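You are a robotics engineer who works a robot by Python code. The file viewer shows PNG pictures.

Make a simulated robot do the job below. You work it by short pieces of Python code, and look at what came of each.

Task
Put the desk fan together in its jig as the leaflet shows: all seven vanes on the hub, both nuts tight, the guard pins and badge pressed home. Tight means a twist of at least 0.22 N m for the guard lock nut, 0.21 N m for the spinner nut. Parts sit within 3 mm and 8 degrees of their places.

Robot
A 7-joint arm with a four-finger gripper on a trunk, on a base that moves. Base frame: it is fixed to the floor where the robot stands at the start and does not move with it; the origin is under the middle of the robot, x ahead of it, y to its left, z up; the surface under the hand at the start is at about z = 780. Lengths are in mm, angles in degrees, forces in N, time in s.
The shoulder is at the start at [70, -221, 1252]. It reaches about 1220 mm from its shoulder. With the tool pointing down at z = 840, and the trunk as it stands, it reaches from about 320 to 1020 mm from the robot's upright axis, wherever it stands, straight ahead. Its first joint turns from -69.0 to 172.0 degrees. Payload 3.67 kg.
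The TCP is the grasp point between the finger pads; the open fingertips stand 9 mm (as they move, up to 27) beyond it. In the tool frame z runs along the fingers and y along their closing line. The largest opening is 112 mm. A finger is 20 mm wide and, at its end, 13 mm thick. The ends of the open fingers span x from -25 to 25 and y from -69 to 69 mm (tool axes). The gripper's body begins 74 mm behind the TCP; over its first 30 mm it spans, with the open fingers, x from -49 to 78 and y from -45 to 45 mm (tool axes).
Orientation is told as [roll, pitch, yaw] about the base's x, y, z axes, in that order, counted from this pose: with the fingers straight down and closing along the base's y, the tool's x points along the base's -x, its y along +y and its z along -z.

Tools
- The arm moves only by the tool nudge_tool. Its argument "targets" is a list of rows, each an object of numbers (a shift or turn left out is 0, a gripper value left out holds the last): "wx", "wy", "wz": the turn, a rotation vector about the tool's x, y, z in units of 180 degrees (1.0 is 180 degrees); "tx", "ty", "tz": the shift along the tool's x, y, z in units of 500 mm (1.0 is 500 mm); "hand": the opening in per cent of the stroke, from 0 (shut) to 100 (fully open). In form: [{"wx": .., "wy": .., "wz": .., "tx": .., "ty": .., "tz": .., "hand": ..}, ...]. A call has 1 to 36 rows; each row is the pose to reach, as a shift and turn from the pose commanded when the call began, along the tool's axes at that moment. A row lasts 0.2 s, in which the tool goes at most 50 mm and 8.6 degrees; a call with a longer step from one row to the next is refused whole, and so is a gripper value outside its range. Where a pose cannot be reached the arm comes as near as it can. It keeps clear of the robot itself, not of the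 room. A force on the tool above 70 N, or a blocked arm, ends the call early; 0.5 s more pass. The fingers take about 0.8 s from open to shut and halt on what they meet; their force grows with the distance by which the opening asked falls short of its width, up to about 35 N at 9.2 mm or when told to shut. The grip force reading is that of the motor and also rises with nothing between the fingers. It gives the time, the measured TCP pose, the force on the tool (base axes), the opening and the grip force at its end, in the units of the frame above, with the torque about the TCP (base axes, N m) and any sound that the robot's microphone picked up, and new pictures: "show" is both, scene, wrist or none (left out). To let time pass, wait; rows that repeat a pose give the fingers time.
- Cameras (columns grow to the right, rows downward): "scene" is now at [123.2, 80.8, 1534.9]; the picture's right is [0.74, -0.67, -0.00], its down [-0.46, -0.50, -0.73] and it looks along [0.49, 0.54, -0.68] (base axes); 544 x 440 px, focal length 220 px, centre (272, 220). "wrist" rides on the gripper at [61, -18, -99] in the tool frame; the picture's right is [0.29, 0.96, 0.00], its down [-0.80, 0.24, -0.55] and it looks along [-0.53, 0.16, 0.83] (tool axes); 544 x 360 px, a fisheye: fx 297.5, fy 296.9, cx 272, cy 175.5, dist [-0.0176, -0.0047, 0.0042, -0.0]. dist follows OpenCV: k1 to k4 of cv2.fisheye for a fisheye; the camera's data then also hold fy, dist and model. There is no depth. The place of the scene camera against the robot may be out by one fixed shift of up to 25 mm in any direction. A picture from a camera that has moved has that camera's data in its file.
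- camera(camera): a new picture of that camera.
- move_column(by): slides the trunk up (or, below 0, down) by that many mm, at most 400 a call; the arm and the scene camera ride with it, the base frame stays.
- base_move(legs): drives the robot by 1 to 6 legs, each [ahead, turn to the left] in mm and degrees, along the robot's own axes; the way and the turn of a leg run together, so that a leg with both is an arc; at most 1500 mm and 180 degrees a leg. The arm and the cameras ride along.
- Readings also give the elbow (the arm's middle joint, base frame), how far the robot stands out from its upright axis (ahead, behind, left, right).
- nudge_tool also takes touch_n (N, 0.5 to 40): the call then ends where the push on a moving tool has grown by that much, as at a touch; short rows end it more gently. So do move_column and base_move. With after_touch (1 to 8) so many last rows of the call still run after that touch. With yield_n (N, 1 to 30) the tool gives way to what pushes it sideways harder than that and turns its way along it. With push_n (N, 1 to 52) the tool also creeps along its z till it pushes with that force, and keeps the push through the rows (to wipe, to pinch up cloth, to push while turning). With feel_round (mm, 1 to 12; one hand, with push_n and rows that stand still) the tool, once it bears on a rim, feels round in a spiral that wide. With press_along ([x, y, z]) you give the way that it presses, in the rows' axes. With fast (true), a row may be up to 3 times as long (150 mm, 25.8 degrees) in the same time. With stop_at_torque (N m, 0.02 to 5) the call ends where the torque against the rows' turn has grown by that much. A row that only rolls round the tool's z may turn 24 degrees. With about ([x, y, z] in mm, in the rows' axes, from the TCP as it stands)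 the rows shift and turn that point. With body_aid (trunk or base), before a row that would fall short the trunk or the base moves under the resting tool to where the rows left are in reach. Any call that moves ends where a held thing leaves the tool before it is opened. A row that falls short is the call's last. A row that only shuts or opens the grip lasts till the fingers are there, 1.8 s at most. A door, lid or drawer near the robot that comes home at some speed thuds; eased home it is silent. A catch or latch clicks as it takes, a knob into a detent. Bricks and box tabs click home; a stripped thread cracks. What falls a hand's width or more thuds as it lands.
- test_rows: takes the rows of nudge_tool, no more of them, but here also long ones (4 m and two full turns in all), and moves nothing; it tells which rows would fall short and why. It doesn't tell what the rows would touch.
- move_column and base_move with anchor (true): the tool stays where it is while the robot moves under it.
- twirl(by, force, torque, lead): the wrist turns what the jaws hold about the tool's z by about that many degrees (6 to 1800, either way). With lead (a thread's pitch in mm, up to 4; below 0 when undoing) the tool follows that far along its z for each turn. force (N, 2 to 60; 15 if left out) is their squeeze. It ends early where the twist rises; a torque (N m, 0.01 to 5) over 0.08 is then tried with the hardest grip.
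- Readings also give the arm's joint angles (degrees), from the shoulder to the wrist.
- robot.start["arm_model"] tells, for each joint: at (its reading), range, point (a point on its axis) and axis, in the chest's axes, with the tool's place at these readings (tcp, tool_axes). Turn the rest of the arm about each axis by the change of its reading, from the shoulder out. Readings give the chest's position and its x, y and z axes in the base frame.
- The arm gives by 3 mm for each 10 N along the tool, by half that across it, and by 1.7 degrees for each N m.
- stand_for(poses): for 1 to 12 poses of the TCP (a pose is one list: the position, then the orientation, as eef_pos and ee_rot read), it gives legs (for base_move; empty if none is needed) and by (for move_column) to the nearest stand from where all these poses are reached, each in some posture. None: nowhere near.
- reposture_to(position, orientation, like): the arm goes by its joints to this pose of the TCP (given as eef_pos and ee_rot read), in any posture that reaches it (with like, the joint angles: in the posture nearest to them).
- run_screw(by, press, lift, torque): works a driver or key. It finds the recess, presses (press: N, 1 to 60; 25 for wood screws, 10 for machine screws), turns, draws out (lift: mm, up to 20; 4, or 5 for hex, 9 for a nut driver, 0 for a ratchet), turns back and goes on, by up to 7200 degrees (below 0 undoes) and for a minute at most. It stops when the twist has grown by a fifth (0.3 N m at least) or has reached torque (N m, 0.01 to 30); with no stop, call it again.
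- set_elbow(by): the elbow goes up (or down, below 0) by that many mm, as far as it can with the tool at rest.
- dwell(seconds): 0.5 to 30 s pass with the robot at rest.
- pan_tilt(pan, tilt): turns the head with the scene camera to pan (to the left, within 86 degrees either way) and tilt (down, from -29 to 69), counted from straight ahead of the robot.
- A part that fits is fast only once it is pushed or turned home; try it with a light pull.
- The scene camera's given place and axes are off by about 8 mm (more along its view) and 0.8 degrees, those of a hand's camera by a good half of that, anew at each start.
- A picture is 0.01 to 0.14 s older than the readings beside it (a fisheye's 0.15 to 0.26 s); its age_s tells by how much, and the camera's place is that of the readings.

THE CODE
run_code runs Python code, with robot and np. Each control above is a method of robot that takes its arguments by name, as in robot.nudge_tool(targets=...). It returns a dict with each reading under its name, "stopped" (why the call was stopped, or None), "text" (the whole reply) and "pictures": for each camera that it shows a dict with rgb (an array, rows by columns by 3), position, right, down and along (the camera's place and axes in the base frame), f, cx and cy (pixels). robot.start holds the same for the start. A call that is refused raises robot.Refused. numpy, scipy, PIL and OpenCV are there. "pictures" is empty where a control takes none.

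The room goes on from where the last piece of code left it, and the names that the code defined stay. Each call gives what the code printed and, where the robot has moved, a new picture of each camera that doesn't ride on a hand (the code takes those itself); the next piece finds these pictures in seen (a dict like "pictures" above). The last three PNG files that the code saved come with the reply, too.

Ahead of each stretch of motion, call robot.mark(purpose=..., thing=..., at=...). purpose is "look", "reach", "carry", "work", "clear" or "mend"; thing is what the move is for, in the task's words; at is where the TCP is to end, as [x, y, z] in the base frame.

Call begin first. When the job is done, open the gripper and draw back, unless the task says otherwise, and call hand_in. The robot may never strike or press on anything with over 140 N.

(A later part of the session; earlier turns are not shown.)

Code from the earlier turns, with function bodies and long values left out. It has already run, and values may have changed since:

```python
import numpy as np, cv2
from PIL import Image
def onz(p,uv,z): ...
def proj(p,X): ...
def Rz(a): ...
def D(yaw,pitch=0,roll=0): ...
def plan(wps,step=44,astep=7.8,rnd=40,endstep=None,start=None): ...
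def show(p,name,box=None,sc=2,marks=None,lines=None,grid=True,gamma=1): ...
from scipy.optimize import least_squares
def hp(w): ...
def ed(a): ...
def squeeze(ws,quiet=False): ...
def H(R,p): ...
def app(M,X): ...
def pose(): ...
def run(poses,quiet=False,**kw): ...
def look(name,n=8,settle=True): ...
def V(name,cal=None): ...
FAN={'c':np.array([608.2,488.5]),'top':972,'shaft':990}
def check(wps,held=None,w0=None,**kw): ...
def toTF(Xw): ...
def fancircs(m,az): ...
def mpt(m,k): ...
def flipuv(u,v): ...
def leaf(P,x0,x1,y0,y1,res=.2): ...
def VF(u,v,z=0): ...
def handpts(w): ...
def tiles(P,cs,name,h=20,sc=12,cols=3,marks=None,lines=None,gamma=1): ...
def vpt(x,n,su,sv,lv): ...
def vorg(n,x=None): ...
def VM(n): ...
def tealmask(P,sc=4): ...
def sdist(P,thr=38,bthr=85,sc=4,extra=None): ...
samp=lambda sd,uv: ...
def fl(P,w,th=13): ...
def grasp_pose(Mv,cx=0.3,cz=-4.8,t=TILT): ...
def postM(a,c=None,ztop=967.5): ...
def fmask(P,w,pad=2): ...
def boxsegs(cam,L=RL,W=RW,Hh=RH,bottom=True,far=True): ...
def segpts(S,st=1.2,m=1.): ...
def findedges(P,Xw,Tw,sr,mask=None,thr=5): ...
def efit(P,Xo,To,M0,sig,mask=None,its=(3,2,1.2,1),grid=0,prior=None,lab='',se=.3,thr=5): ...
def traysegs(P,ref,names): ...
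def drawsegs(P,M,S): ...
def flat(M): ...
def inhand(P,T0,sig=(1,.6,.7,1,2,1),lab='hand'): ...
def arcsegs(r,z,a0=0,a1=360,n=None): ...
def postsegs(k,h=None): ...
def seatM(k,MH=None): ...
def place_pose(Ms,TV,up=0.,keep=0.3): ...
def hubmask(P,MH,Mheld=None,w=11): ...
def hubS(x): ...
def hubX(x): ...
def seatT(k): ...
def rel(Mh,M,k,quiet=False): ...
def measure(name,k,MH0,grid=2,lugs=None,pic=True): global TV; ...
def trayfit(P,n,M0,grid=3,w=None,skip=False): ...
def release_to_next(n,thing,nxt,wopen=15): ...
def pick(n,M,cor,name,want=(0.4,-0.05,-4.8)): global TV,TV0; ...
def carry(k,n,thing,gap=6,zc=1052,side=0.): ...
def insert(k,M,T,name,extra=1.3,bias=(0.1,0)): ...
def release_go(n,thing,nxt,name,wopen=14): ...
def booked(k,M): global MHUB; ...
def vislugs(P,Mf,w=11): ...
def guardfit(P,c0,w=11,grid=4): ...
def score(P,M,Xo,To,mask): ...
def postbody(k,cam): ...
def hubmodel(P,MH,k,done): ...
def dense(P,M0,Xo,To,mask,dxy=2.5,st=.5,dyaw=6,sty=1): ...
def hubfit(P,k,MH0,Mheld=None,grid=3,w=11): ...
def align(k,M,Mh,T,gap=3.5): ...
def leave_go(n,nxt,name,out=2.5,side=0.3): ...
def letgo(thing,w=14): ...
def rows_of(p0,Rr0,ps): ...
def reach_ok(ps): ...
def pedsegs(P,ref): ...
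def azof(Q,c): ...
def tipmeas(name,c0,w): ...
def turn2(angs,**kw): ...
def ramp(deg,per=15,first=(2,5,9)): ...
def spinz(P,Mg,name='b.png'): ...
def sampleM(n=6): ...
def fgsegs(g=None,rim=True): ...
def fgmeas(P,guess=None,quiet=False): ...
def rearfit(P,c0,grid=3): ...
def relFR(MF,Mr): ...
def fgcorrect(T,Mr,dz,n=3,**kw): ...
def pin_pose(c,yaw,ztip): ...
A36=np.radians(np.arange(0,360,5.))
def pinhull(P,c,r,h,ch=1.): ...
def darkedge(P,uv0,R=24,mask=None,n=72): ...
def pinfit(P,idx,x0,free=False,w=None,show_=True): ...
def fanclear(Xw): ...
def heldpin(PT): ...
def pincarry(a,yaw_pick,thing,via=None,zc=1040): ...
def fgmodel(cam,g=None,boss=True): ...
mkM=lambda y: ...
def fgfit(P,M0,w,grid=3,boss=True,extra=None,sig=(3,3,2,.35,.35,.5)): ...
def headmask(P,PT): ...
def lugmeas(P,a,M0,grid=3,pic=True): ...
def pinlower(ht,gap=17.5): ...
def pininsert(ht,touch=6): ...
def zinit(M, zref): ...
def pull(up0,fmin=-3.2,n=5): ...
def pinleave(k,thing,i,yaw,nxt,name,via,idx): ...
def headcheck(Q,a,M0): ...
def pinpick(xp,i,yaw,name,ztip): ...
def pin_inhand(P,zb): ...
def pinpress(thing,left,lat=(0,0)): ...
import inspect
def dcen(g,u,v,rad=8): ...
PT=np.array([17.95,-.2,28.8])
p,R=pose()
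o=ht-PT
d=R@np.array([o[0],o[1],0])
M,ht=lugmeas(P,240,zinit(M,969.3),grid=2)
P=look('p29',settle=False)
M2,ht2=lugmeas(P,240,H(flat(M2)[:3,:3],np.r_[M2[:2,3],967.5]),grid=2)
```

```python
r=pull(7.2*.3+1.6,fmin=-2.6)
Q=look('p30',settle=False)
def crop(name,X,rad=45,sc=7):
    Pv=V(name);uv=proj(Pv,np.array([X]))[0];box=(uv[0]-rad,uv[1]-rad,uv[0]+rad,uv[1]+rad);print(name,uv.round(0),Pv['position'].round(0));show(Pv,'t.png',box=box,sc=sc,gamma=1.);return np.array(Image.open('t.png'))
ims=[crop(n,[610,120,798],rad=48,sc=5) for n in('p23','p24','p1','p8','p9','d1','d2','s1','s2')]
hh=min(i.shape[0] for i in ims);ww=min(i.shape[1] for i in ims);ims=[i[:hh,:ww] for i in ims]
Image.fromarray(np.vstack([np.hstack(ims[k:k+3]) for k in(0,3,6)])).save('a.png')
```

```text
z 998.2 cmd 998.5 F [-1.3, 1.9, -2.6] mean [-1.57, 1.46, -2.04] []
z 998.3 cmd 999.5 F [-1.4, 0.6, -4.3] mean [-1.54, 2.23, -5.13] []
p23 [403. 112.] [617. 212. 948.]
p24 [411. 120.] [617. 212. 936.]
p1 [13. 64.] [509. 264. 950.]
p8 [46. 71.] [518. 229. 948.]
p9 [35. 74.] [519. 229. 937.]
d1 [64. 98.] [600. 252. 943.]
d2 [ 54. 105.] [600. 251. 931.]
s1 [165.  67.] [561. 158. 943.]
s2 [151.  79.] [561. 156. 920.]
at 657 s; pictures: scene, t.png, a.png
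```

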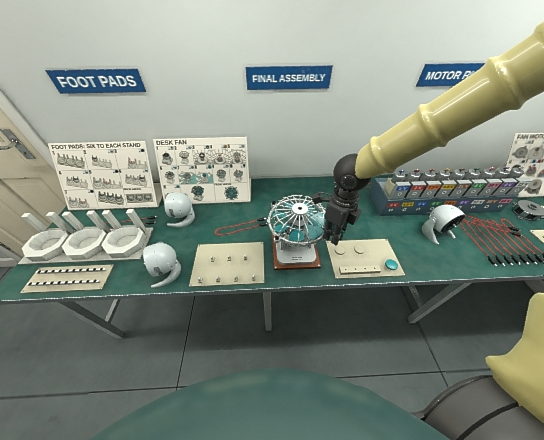

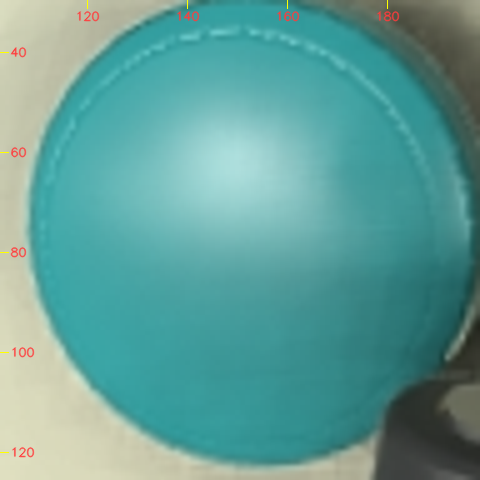

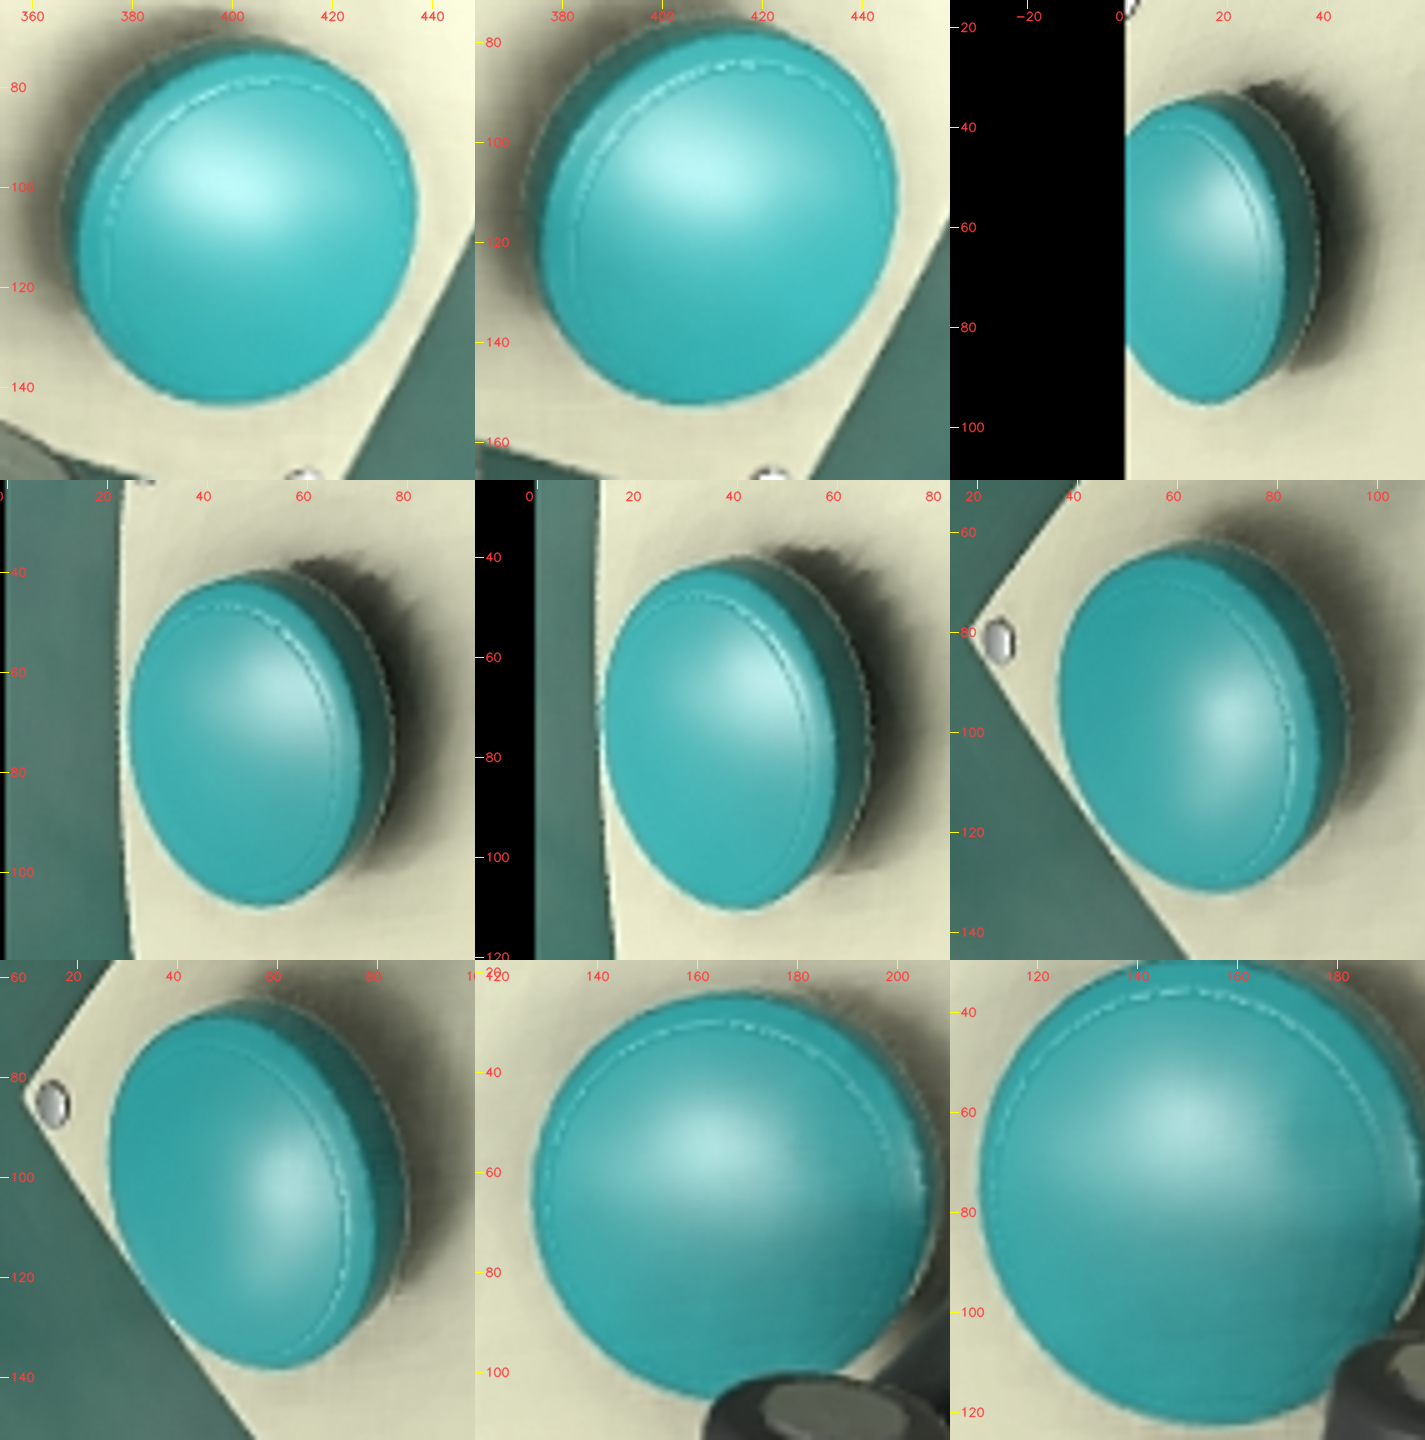

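```python
from scipy.ndimage import map_coordinates,gaussian_filter
def tealedge(Pv,c,r,z,angs,srch=4.,mode='top'):
    img=Pv['rgb'].astype(float);f=(img[...,1]+img[...,2])/2-img[...,0]
    if mode=='bot': f=-img.mean(2)
    out=[]
    for a in angs:
        X=np.r_[c[:2],z]+np.outer([r-.5,r,r+.5],ed(a));X2=np.r_[c[:2],z]+np.outer([r],ed(a+1))
        u=proj(Pv,X);t=proj(Pv,X2)[0]-u[1];t/=np.linalg.norm(t);n=np.array([t[1],-t[0]]);n*=np.sign(n@(u[2]-u[0]))
        s=np.arange(-srch,srch+.01,.25);pts=u[1]+s[:,None]*n
        if pts.min()<1 or pts[:,0].max()>542:continue
        v=map_coordinates(f,[pts[:,1],pts[:,0]],order=3 if 0 else 1);gr=-(v[4:]-v[:-4]);k=np.argmax(gr)
        if gr[k]<(10 if mode=='top' else 6) or k in(0,len(gr)-1):continue
        w=np.clip(gr-gr[k]*.6,0,None)*(abs(np.arange(len(gr))-k)<5);out.append(u[1]+(w@s[2:-2])/w.sum()*n)
    return np.array(out)
names=['p23','p24','p8','p9','d1','d2','s1'];PV={n:V(n) for n in names}
x=np.r_[610,121,22,799.,np.zeros(2*len(names))]
for it,sr in enumerate((7,4,3,2.5)):
    E={}
    for j,n in enumerate(names):
        c=x[:2]+x[4+2*j:6+2*j];az=azof(PV[n],np.r_[c,800]);E[n]=tealedge(PV[n],c,x[2],x[3],np.arange(0,360,6),sr)
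    def f(x):
        res=[]
        for j,n in enumerate(names):
            X=np.array([onz(PV[n],e,x[3]) for e in E[n]]);res.append((np.linalg.norm(X[:,:2]-x[:2]-x[4+2*j:6+2*j],axis=1)-x[2])/.2)
        return np.concatenate(res+[x[4:]/1.])
    s=least_squares(f,x,loss='cauchy');x=s.x;print(x[:4],x[4:].round(1),np.median(abs(s.fun))*.2)
BX=x.copy()
ims=[]
for j,n in enumerate(names[:6]):
    Pv=PV[n];c=x[:2]+x[4+2*j:6+2*j];uv=proj(Pv,np.array([np.r_[c,798]]))[0];rad=48;box=(int(uv[0])-rad,int(uv[1])-rad,int(uv[0])+rad,int(uv[1])+rad)
    ring=lambda r,z:proj(Pv,np.r_[c,z]+np.c_[r*np.cos(A36),r*np.sin(A36),0*A36])
    show(Pv,'t.png',box=box,sc=5,lines=[ring(x[2],x[3]),ring(x[2],x[3]-7)]);ims.append(np.array(Image.open('t.png')))
Image.fromarray(np.vstack([np.hstack(ims[k:k+3]) for k in(0,3)])).save('a.png')
```

```text
[607.26 126.55  20.64 806.94] [ 4.8 -0.9  5.2 -0.2 -0.3  0.7 -1.1  0.7  2.2 -1.1  0.9  0.9 -0.7 -4.4] 0.10500228427758707
[607.56 126.19  20.72 806.45] [ 4.4 -0.8  4.9 -0.2 -0.3  0.7 -1.1  0.7  1.9 -1.2  0.6  0.8 -0.8 -4.1] 0.08564842393434802
[607.59 126.15  20.73 806.39] [ 4.4 -0.8  4.9 -0.2 -0.3  0.7 -1.1  0.6  1.9 -1.2  0.6  0.7 -0.8 -4.1] 0.09039463864800368
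[607.63 126.1   20.74 806.31] [ 4.3 -0.8  4.8 -0.2 -0.3  0.7 -1.1  0.6  1.9 -1.2  0.5  0.7 -0.8 -4.1] 0.08855196290171818
at 657 s; pictures: t.png, a.png
```

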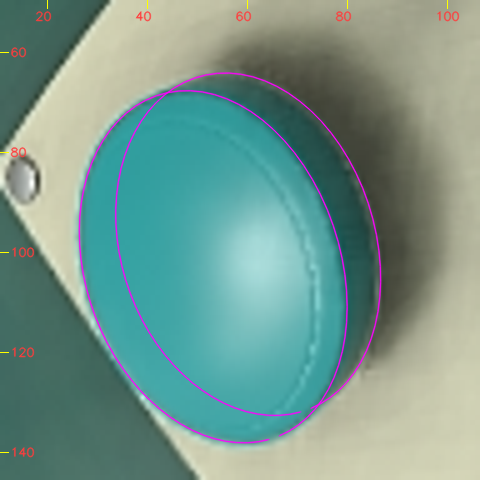

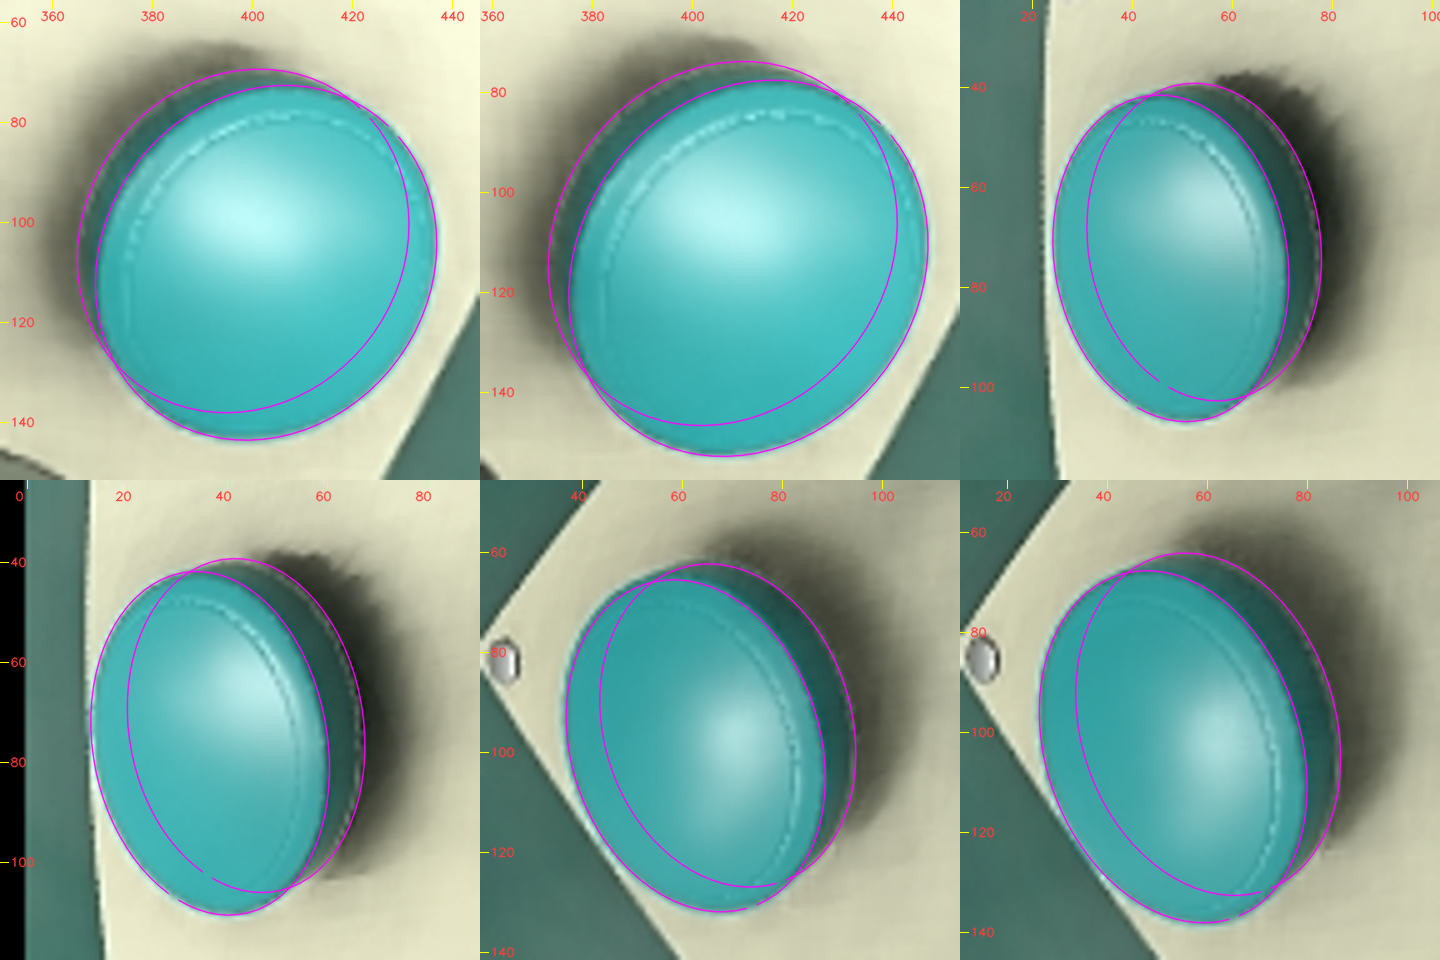

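```python
def cfit(X):
    A=np.c_[2*X[:,:2],np.ones(len(X))];b=(X[:,:2]**2).sum(1);w=np.ones(len(X))
    for _ in range(5):
        s=np.linalg.lstsq(A*w[:,None],b*w,rcond=None)[0];r=np.sqrt(s[2]+s[0]**2+s[1]**2);e=np.linalg.norm(X[:,:2]-s[:2],axis=1)-r;w=1/np.sqrt(1+(e/.2)**2)
    return np.r_[s[:2],r]
for z in(796,798,800,802,804,806):
    C=np.array([cfit(np.array([onz(PV[n],e,z) for e in E[n]])) for n in names]);print(z,C.mean(0),'sd',C.std(0),C.round(1).tolist())
# tray's corner screw as a common mark
scr={'p23':(414,161),'p24':(421.5,169.5),'d1':(24.5,82),'d2':(15,85.5)}
for n,uv in scr.items(): print(n,onz(PV[n],np.array(uv,float),786.5))
```

```text
796 [611.42 118.17  22.38] sd [1.72 1.49 0.18] [[611.6, 119.0, 22.3], [612.1, 119.0, 22.3], [613.9, 119.4, 22.2], [613.4, 118.7, 22.2], [609.8, 115.3, 22.7], [608.9, 116.5, 22.6], [610.3, 119.3, 22.3]]
798 [610.94 119.6   22.07] sd [1.42 1.2  0.17] [[611.6, 120.2, 22.0], [612.1, 120.4, 22.0], [612.6, 120.8, 21.9], [612.1, 120.3, 21.9], [609.7, 117.2, 22.4], [608.7, 118.5, 22.3], [609.6, 119.9, 22.0]]
800 [610.45 121.02  21.76] sd [1.31 1.04 0.17] [[611.7, 121.4, 21.7], [612.2, 121.7, 21.7], [611.3, 122.3, 21.7], [610.8, 121.9, 21.6], [609.6, 119.0, 22.1], [608.6, 120.5, 21.9], [608.9, 120.4, 21.7]]
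802 [609.97 122.44  21.45] sd [1.44 1.05 0.17] [[611.8, 122.7, 21.4], [612.3, 123.0, 21.3], [610.1, 123.7, 21.4], [609.4, 123.4, 21.3], [609.5, 120.9, 21.8], [608.5, 122.5, 21.6], [608.3, 120.9, 21.4]]
804 [609.48 123.87  21.14] sd [1.75 1.24 0.16] [[611.9, 123.9, 21.1], [612.4, 124.3, 21.0], [608.8, 125.1, 21.1], [608.1, 125.0, 20.9], [609.3, 122.7, 21.5], [608.3, 124.5, 21.3], [607.6, 121.4, 21.1]]
806 [609.   125.29  20.82] sd [2.17 1.54 0.16] [[612.0, 125.1, 20.8], [612.4, 125.7, 20.7], [607.5, 126.6, 20.8], [606.7, 126.6, 20.6], [609.2, 124.6, 21.2], [608.2, 126.5, 20.9], [606.9, 121.9, 20.8]]
p23 [588.53  80.51 786.5 ]
p24 [589.31  80.66 786.5 ]
d1 [585.83  78.5  786.5 ]
d2 [584.84  79.96 786.5 ]
at 657 s; pictures: none, as the robot has not moved
```

```python
P24=V('p24')
show(P24,'a.png',box=(280,60,460,190),sc=7)
for uv in((322,90),(318,82),(312,120)): print(uv,onz(P24,np.array(uv,float),800.5),toTF(onz(P24,np.array(uv,float),800.5)))
g=P24['rgb'].astype(float).mean(2);hs=[dcen(g,*uv) for uv in((78,61),(136,70),(203,84))]
for z in(798,800,802):
    X=np.array([onz(P24,h,z) for h in hs]);print(z,np.linalg.norm(np.diff(X,axis=0),axis=1),[toTF(x_).round(1).tolist() for x_ in X])
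print(toTF(np.array([612.2,122.7,801.5])))
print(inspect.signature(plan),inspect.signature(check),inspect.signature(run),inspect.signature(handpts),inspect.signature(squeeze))
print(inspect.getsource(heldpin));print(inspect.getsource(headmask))
```

```text
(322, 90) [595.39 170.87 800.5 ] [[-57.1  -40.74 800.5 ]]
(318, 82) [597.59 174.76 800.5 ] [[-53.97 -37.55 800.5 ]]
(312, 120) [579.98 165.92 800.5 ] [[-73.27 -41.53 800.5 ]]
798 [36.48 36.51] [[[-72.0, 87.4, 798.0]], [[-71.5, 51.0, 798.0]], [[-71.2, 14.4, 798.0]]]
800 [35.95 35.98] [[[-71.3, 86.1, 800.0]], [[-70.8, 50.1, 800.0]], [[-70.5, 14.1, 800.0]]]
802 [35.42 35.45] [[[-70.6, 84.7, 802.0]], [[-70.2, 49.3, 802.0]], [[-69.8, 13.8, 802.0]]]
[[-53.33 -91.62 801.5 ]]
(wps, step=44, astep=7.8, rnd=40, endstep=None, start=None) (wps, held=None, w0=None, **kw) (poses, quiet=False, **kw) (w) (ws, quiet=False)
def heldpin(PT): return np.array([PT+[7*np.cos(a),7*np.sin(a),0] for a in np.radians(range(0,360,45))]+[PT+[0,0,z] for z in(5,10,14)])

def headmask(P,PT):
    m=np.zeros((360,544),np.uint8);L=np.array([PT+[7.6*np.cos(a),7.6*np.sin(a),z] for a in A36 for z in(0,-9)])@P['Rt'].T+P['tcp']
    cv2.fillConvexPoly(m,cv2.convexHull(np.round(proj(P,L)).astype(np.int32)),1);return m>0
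at 657 s; pictures: a.png
```

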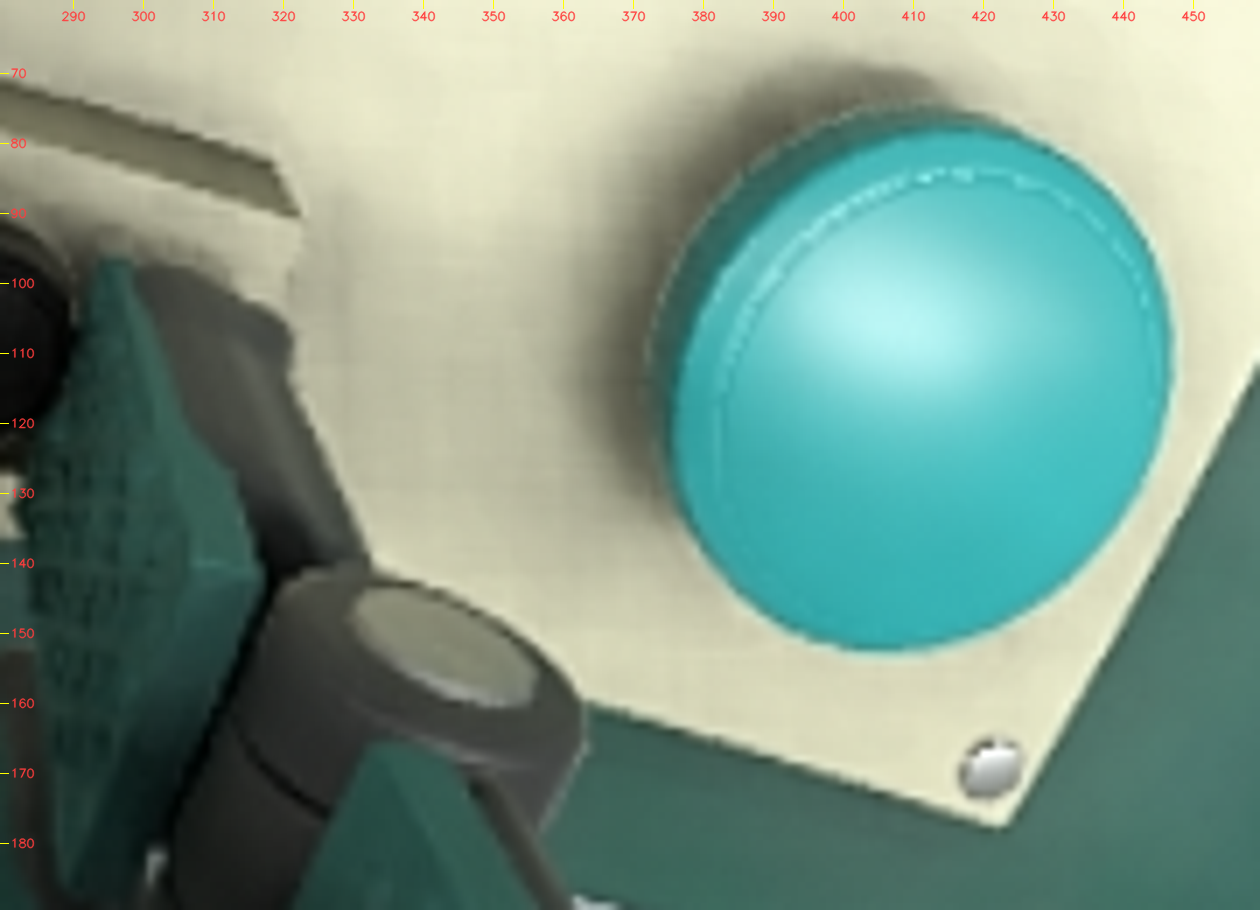

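```python
p,R=pose();robot.mark(purpose='clear',thing='fourth guard pin',at=[float(p[0]),float(p[1]),1018.])
pg=np.array([611.8,122.6,836.]);Rg=D(195)
wps=[(np.r_[p[:2],1030],R),(np.array([575,255,1025.]),D(222),hp(36)),(np.r_[pg[:2],930],Rg,hp(52)),(pg,Rg,hp(52))]
ps=plan(wps,rnd=30,endstep=4,start=(p+[0,0,-1],R));FAN['lugs'][2]=979
cl=np.array([fanclear(handpts(22 if k<4 else 52)@R_.T+p_) for k,(p_,R_,_) in enumerate(ps)]);print(np.c_[[q[0] for q in ps],cl,[q[2] or -1 for q in ps]].round(0));assert cl[2:,0].min()>7 and cl[2:,2].min()>12 and reach_ok(ps)
r=run([(p+[0,0,-1],R),(p+[0,0,-1],R,hp(21))]);assert r['gripper_width']>17
Q=look('p30r',settle=False);show(Q,'c.png',box=(235,55,325,135),sc=8,gamma=.6)
robot.mark(purpose='reach',thing='badge',at=[611.8,122.6,821.])
r=run(ps);assert not r['stopped'] and 'out of reach' not in r['text']
P=look('g1');show(P,'a.png',gamma=.9)
```

```text
[[ 544.  371. 1018.    8.   66.   12.   -1.]
 [ 554.  335. 1028.   33.   83.   24.   32.]
 [ 565.  293. 1027.   66.   99.   57.   32.]
 [ 576.  252. 1019.  101.  123.   98.   46.]
 [ 586.  216.  997.  118.  135.  118.   46.]
 [ 596.  181.  972.  143.  163.  139.   46.]
 [ 605.  146.  947.  179.  192.  168.   46.]
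 [ 612.  124.  911.  201.  212.  190.   46.]
 [ 612.  123.  878.  202.  208.  191.   46.]
 [ 612.  123.  858.  202.  207.  191.   46.]
 [ 612.  123.  847.  202.  207.  191.   46.]
 [ 612.  123.  840.  202.  207.  191.   46.]
 [ 612.  123.  836.  202.  207.  191.   46.]]
t 658.1 pos [544.5, 372.8, 999.2] rot [0.3, -0.1, -120.4] F [0.8, 0.0, -0.8] M [-0.02, -0.01, 0.0] w 20.9 gf 0.1 q [148, 37, 9, 132, -71, -39, -162] stop None
   > joints allow a turn about the tool's z of: [320.0, -10.0]
   cmd [544.04 371.98 998.45] [0.0, 0.0, -120.0] read-cmd [-0.0, 0.79, 0.46, -0.24, -0.19, -0.41]
t 661.7 pos [607.8, 123.3, 838.3] rot [0.1, -0.3, -165.6] F [-0.4, 0.7, -0.4] M [-0.01, -0.01, 0.0] w 51.4 gf 0.1 q [144, 52, -17, 119, -79, -27, -141] stop None
   > joints allow a turn about the tool's z of: [360.0, -30.0]
   cmd [611.8 122.6 836. ] [0.0, 0.0, -165.0] read-cmd [-4.39, 1.46, 2.19, -0.16, 0.29, -0.58]
at 662 s; pictures: scene, c.png, a.png
```

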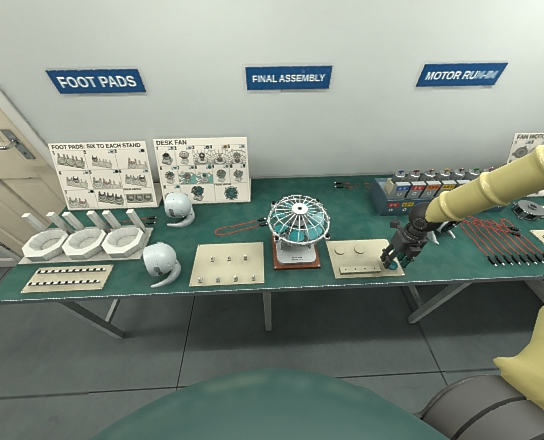

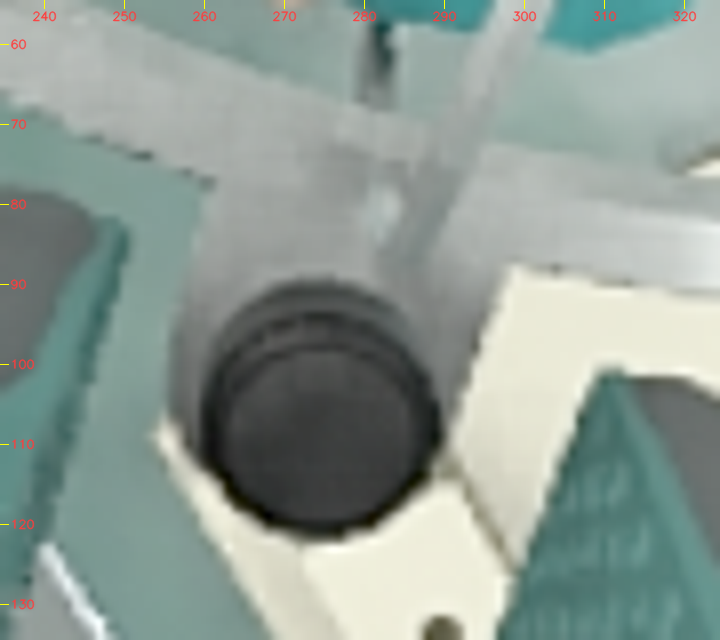

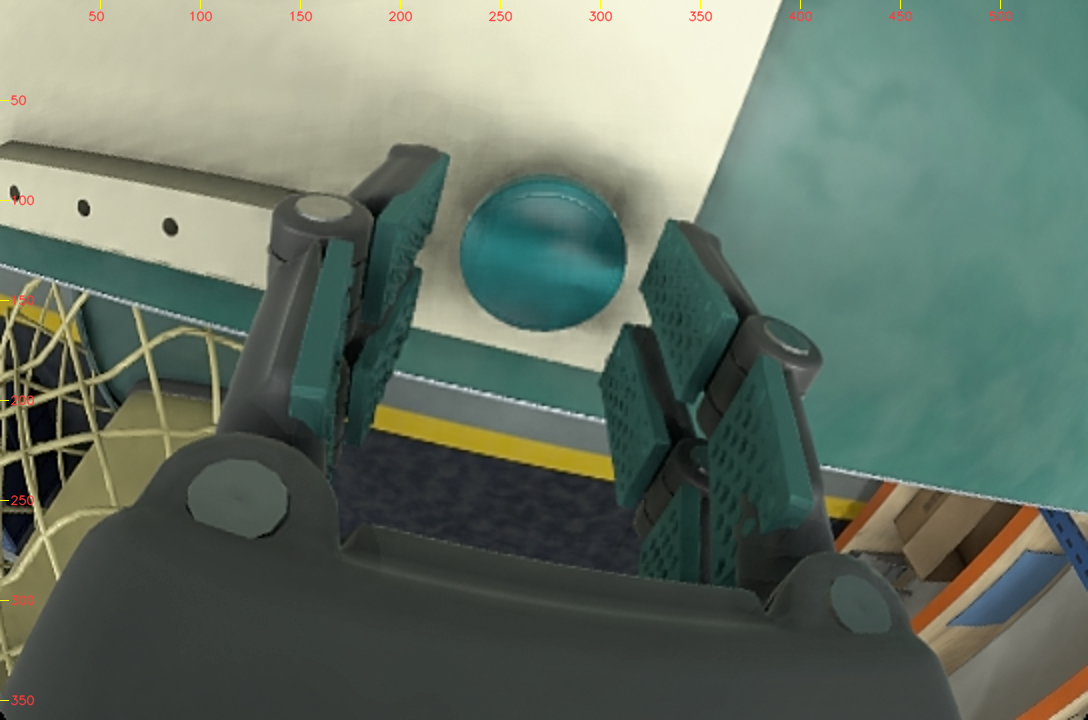

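```python
def badgefit(P,c,z,r=21.5,arc=None,srs=(8,4,2.5)):
    for sr in srs:
        az=azof(P,np.r_[c[:2],z]);e=tealedge(P,c,r,z,az+(np.arange(60,301,4) if arc is None else arc),sr)
        s=cfit(np.array([onz(P,q,z) for q in e]));c=s[:2];r=s[2]
    return s,e
s,e=badgefit(P,[612.5,123],800.5);print(s,len(e))
for z in(797,799,801,803):
    a=cfit(np.array([onz(P,q,z) for q in e]));b=cfit(np.array([onz(PV['p24'],q,z) for q in E['p24']]))
    g=P['rgb'].astype(float).mean(2);h3=onz(P,dcen(g,85,113,7),z);h3b=onz(P24,dcen(P24['rgb'].astype(float).mean(2),203,84),z)
    print(z,a,b,'hole',h3[:2],h3b[:2],'badge-hole',a[:2]-h3[:2],b[:2]-h3b[:2], np.linalg.norm(onz(P,dcen(g,42,104,6),z)-h3))
ring=lambda P,c,r,z:proj(P,np.r_[c[:2],z]+np.c_[r*np.cos(A36),r*np.sin(A36),0*A36])
show(P,'a.png',box=(210,70,335,180),sc=9,marks=e,lines=[ring(P,s,s[2],793.5)],gamma=.8)
```

```text
[613.93 120.56  21.55] 61
797 [612.57 119.74  22.09] [612.09 119.69  22.14] hole [567.  221.4] [567.16 220.6 ] badge-hole [  45.57 -101.66] [  44.93 -100.91] 36.76527011550566
799 [613.35 120.21  21.78] [612.17 121.02  21.82] hole [568.42 220.45] [567.89 220.48] badge-hole [  44.93 -100.25] [ 44.28 -99.46] 36.25290783806053
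801 [614.13 120.68  21.47] [612.25 122.35  21.5 ] hole [569.83 219.51] [568.61 220.35] badge-hole [ 44.3  -98.83] [ 43.64 -98.  ] 35.74054556061534
803 [614.91 121.15  21.16] [612.32 123.68  21.18] hole [571.24 218.56] [569.34 220.23] badge-hole [ 43.66 -97.41] [ 42.99 -96.54] 35.22818328317027
at 662 s; pictures: a.png
```

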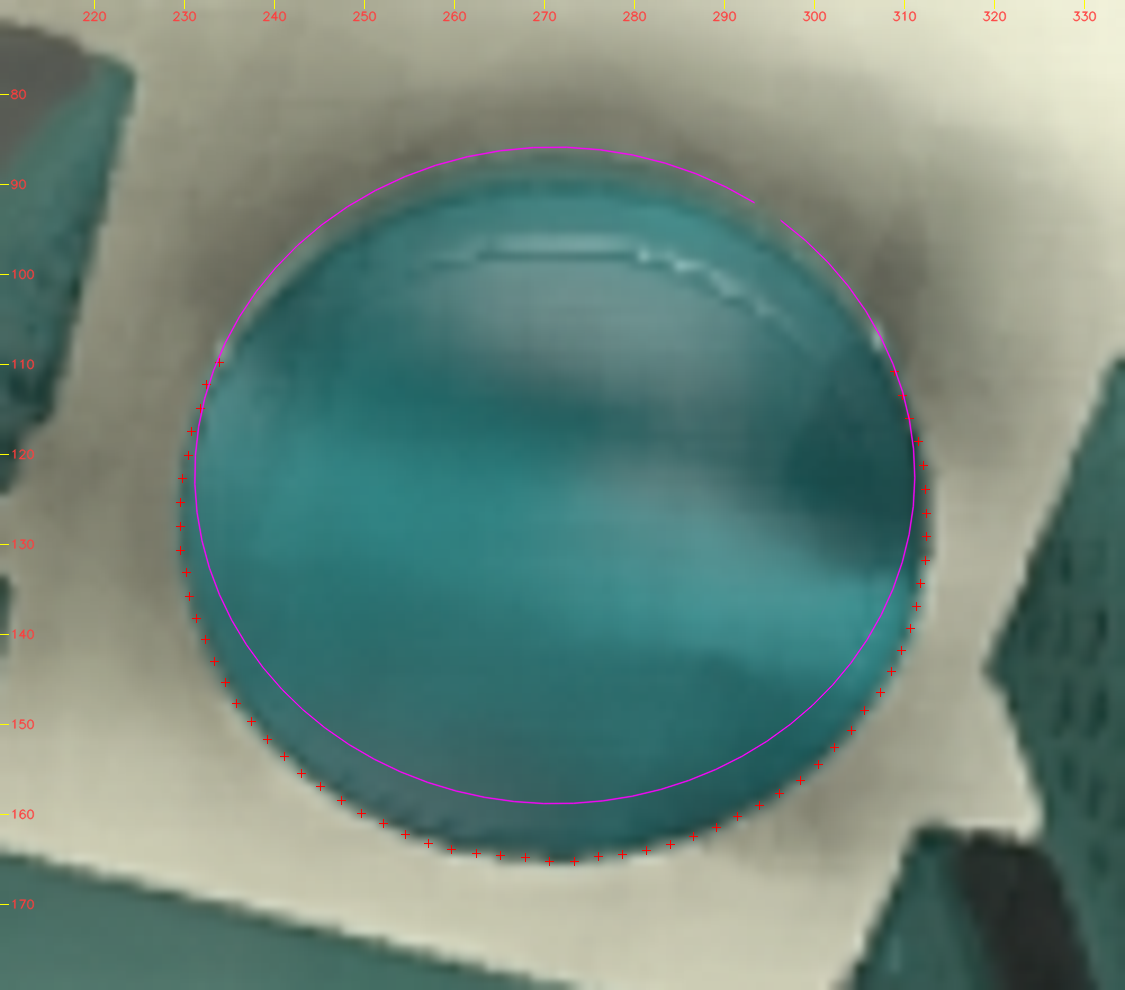

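```python
p,R=pose();pg=np.array([613.2,120.2,820.]);d=pg-p
r=run([(p+d*[1,1,.35],R),(p+d*[1,1,.72],R),(p+d*[1,1,.93],R),(pg,R)])
P=look('g2');s2,e2=badgefit(P,[613.2,120.2],799);print(s2,len(e2))
P1=V('g1')
for z in(796,798,800,802):
    a=cfit(np.array([onz(P1,q,z) for q in e]));b=cfit(np.array([onz(P,q,z) for q in e2]));print(z,a,b,'tool',P['Rt'].T@(np.r_[b[:2],z]-P['tcp']))
show(P,'a.png',box=(190,60,365,210),sc=6,marks=e2,lines=[ring(P,s2,s2[2],792.5)],gamma=.8)
```

```text
t 663.3 pos [610.0, 120.5, 820.3] rot [0.1, -0.3, -165.6] F [-0.2, 0.0, 0.7] M [0.04, -0.04, 0.02] w 51.4 gf 0.1 q [142, 52, -16, 118, -80, -26, -140] stop None
   > joints allow a turn about the tool's z of: [360.0, -30.0]
   cmd [613.2 120.2 820. ] [0.0, 0.0, -165.0] read-cmd [-3.3, 0.96, 1.16, -0.19, 0.29, -0.56]
[612.5  120.47  21.82] 60
796 [612.18 119.5   22.24] [611.12 119.73  22.34] tool [-2.13 -0.09 24.  ]
798 [612.96 119.97  21.93] [612.04 120.22  21.99] tool [-1.12 -0.32 22.  ]
800 [613.74 120.44  21.62] [612.95 120.71  21.65] tool [-0.11 -0.56 20.  ]
802 [614.52 120.91  21.32] [613.87 121.2   21.3 ] tool [ 0.9  -0.79 18.  ]
at 664 s; pictures: scene, a.png
```

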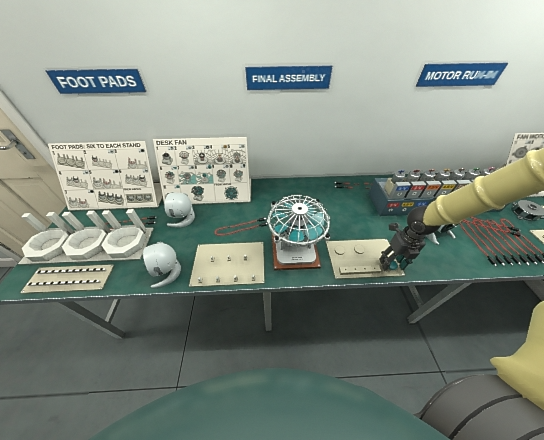

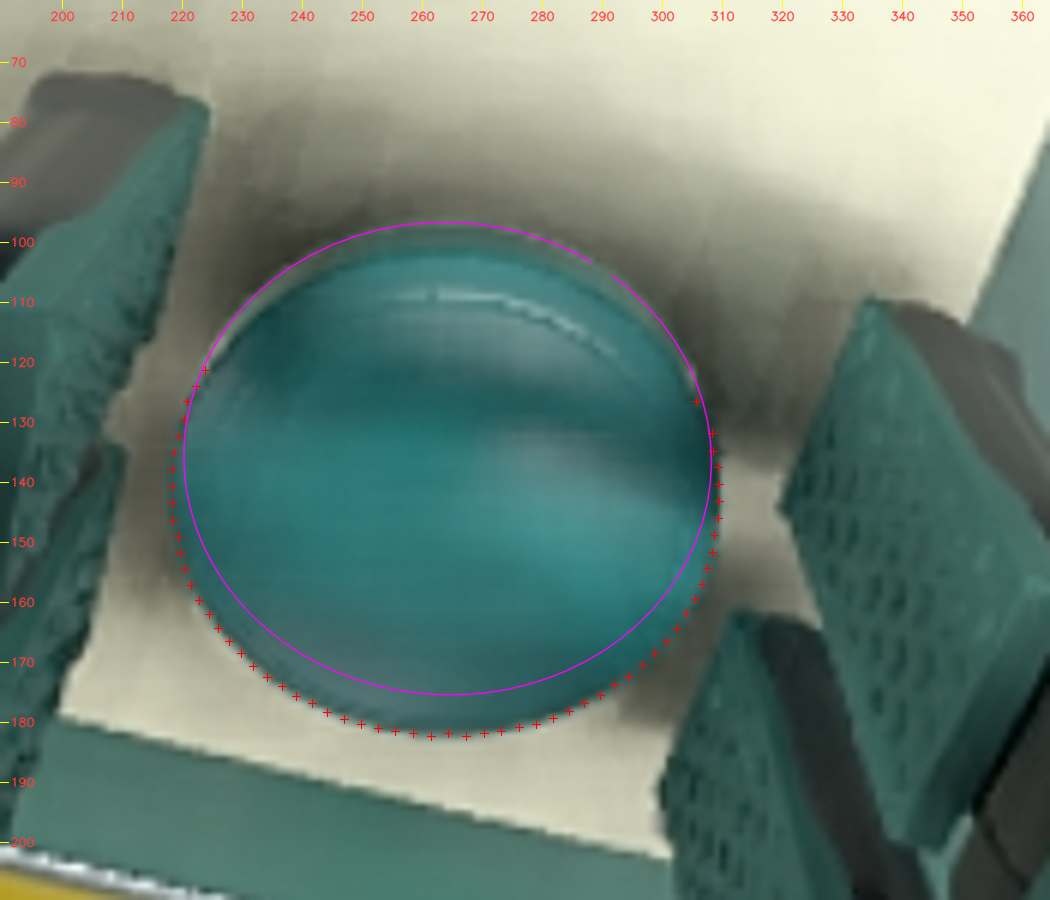

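```python
p,R=pose();pg=p+R@np.array([-.5,-.3,0])
r=run([(pg,R,hp(47)),(pg,R,hp(43)),(pg,R,hp(39)),(pg,R,hp(32))])
P=look('g3',settle=False);s3,e3=badgefit(P,s2[:2],799,r=21.8,arc=np.r_[np.arange(125,236,3),np.arange(-40,41,4)],srs=(3,2.5));print(s3,len(e3))
for z in(797,799,801):
    b=cfit(np.array([onz(P,q,z) for q in e3]));print(z,b,'tool',P['Rt'].T@(np.r_[b[:2],z]-P['tcp']))
show(P,'a.png',box=(190,60,365,210),sc=6,marks=e3,gamma=.8)
```

```text
t 665.2 pos [608.2, 120.1, 822.1] rot [0.5, -0.4, -165.6] F [-0.9, -0.2, 2.0] M [0.02, 0.03, 0.02] w 41.7 gf 32.3 q [141, 51, -16, 118, -80, -25, -140] stop None
   > mean force: [-0.01, -0.12, 1.39]
   > joints allow a turn about the tool's z of: [360.0, -30.0]
   cmd [612.64 120.36 820.  ] [0.0, 0.0, -165.0] read-cmd [-4.37, 0.24, 1.92, -0.53, 0.21, -0.6]
[612.66 120.5   21.9 ] 47
797 [611.76 120.01  22.25] tool [-0.94  0.11 23.  ]
799 [612.66 120.5   21.9 ] tool [ 0.06 -0.13 21.  ]
801 [613.57 120.99  21.55] tool [ 1.06 -0.37 19.  ]
at 665 s; pictures: scene, a.png
```

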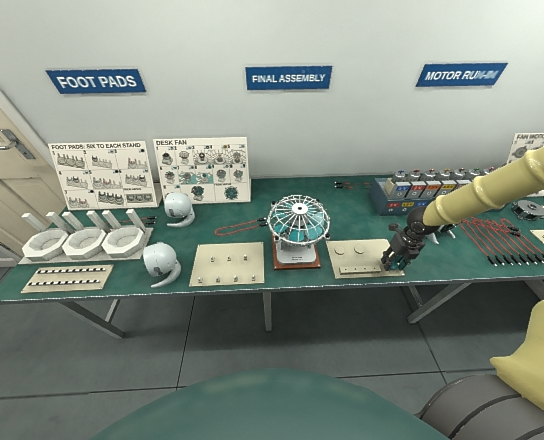

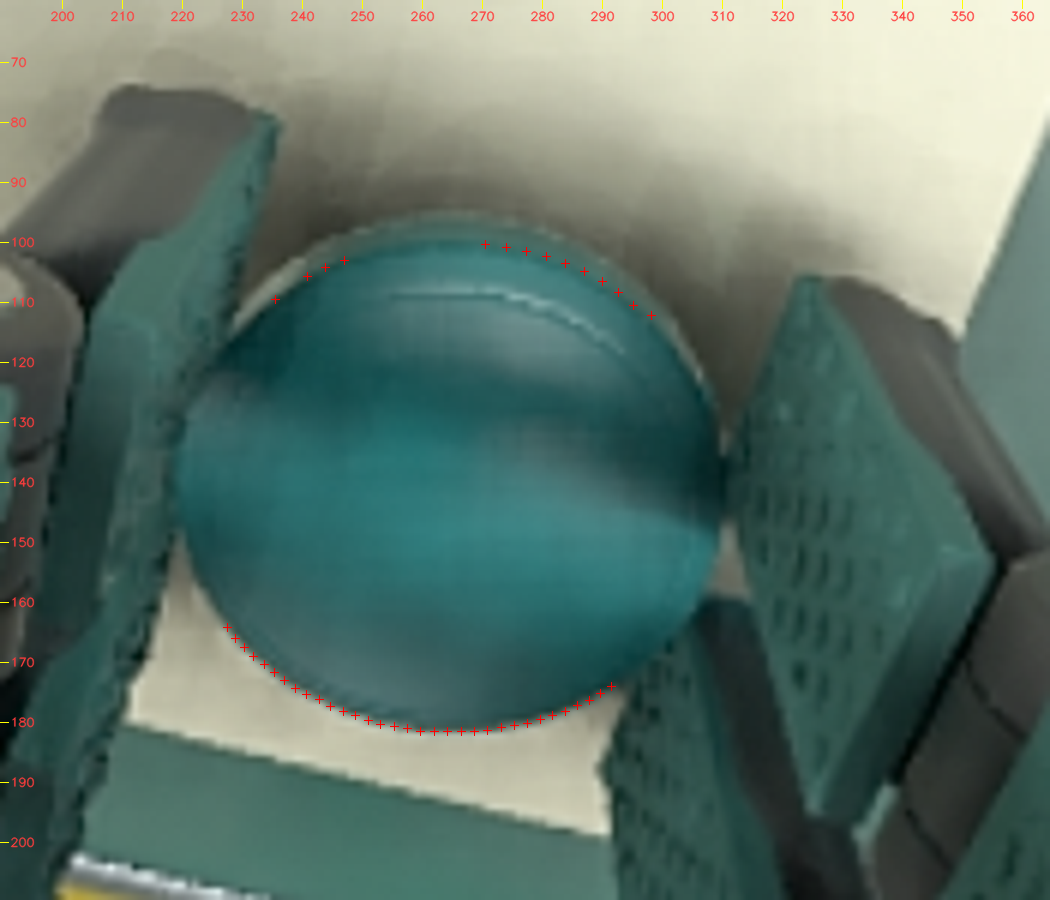

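```python
BT=np.array([0,-.15,27.])
heldb=np.array([BT+[22*np.cos(a),22*np.sin(a),0] for a in np.radians(range(0,360,30))]+[BT+[8*np.cos(a),8*np.sin(a),13] for a in np.radians(range(0,360,45))])
def badgemask(P):
    m=np.zeros((360,544),np.uint8);L=np.array([BT+[23*np.cos(a),23*np.sin(a),z] for a in A36 for z in(1,-8)])@P['Rt'].T+P['tcp']
    cv2.fillConvexPoly(m,cv2.convexHull(np.round(proj(P,L)).astype(np.int32)),1);return m>0
p,R=pose();pre=[(p+[0,0,z],R,None) for z in(3,9,20)]
ph=np.array([607.3,487.3,1080.])
wps=[(np.array([p[0],p[1]+5,930]),R),(np.array([609,330,1098.]),R),(np.r_[ph[:2],1098],R),(ph,R)]
mc=check(wps,held=heldb,rnd=45,endstep=5);assert mc[0]>15 and mc[2]>25
ps=pre+plan(wps,rnd=45,endstep=5,start=pre[-1][:2]);assert reach_ok(ps)
robot.mark(purpose='carry',thing='badge',at=[607.3,487.5,1050.])
r=run(ps);assert not r['stopped'] and 'out of reach' not in r['text']
P=look('g4')
def bossmeas(P,M0,grid=3):
    M=fgfit(P,M0,41.7,grid=grid,extra=badgemask(P));h=app(M,np.array([0,0,50.5]));ht=P['Rt'].T@(h-P['tcp'])
    print('guard',M[:3,3],'boss top',h,'in tool',ht,'offset from badge',ht-BT)
    show(P,'a.png',box=(90,0,470,230),sc=4,marks=efit.e,grid=False,lines=[ring(P,h,26,h[2])]);return M,ht
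M,ht=bossmeas(P,zinit(H(Rz(15.7),[607.5,487.8,969]),969.3))
```

```text
16 rows; clearance rim/stand/shaft [ 18.   115.    81.92] at end [ 18.   115.    96.73] lowest 786.4
t 669.3 pos [606.5, 488.5, 1080.5] rot [0.3, -0.1, -165.4] F [-0.9, -0.2, -0.4] M [-0.01, 0.01, -0.01] w 41.7 gf 32.0 q [147, 25, 18, 119, -46, -44, -130] stop None
   > joints allow a turn about the tool's z of: [190.0, -60.0]
   cmd [ 607.3  487.3 1080. ] [0.0, 0.0, -165.0] read-cmd [-0.06, 2.0, 0.57, -0.31, 0.1, -0.45]
front guard dx [ 1.18 -1.56 -0.79 -0.03 -0.38  0.43] sd [0.05 0.04 0.09 0.06 0.06 0.03] n 420 / 1116 med 0.25
guard [609.06 486.62 967.61] boss top [ 608.72  486.55 1018.11] in tool [ 1.18  1.09 61.89] offset from badge [ 1.18  1.24 34.89]
at 670 s; pictures: scene, a.png
```

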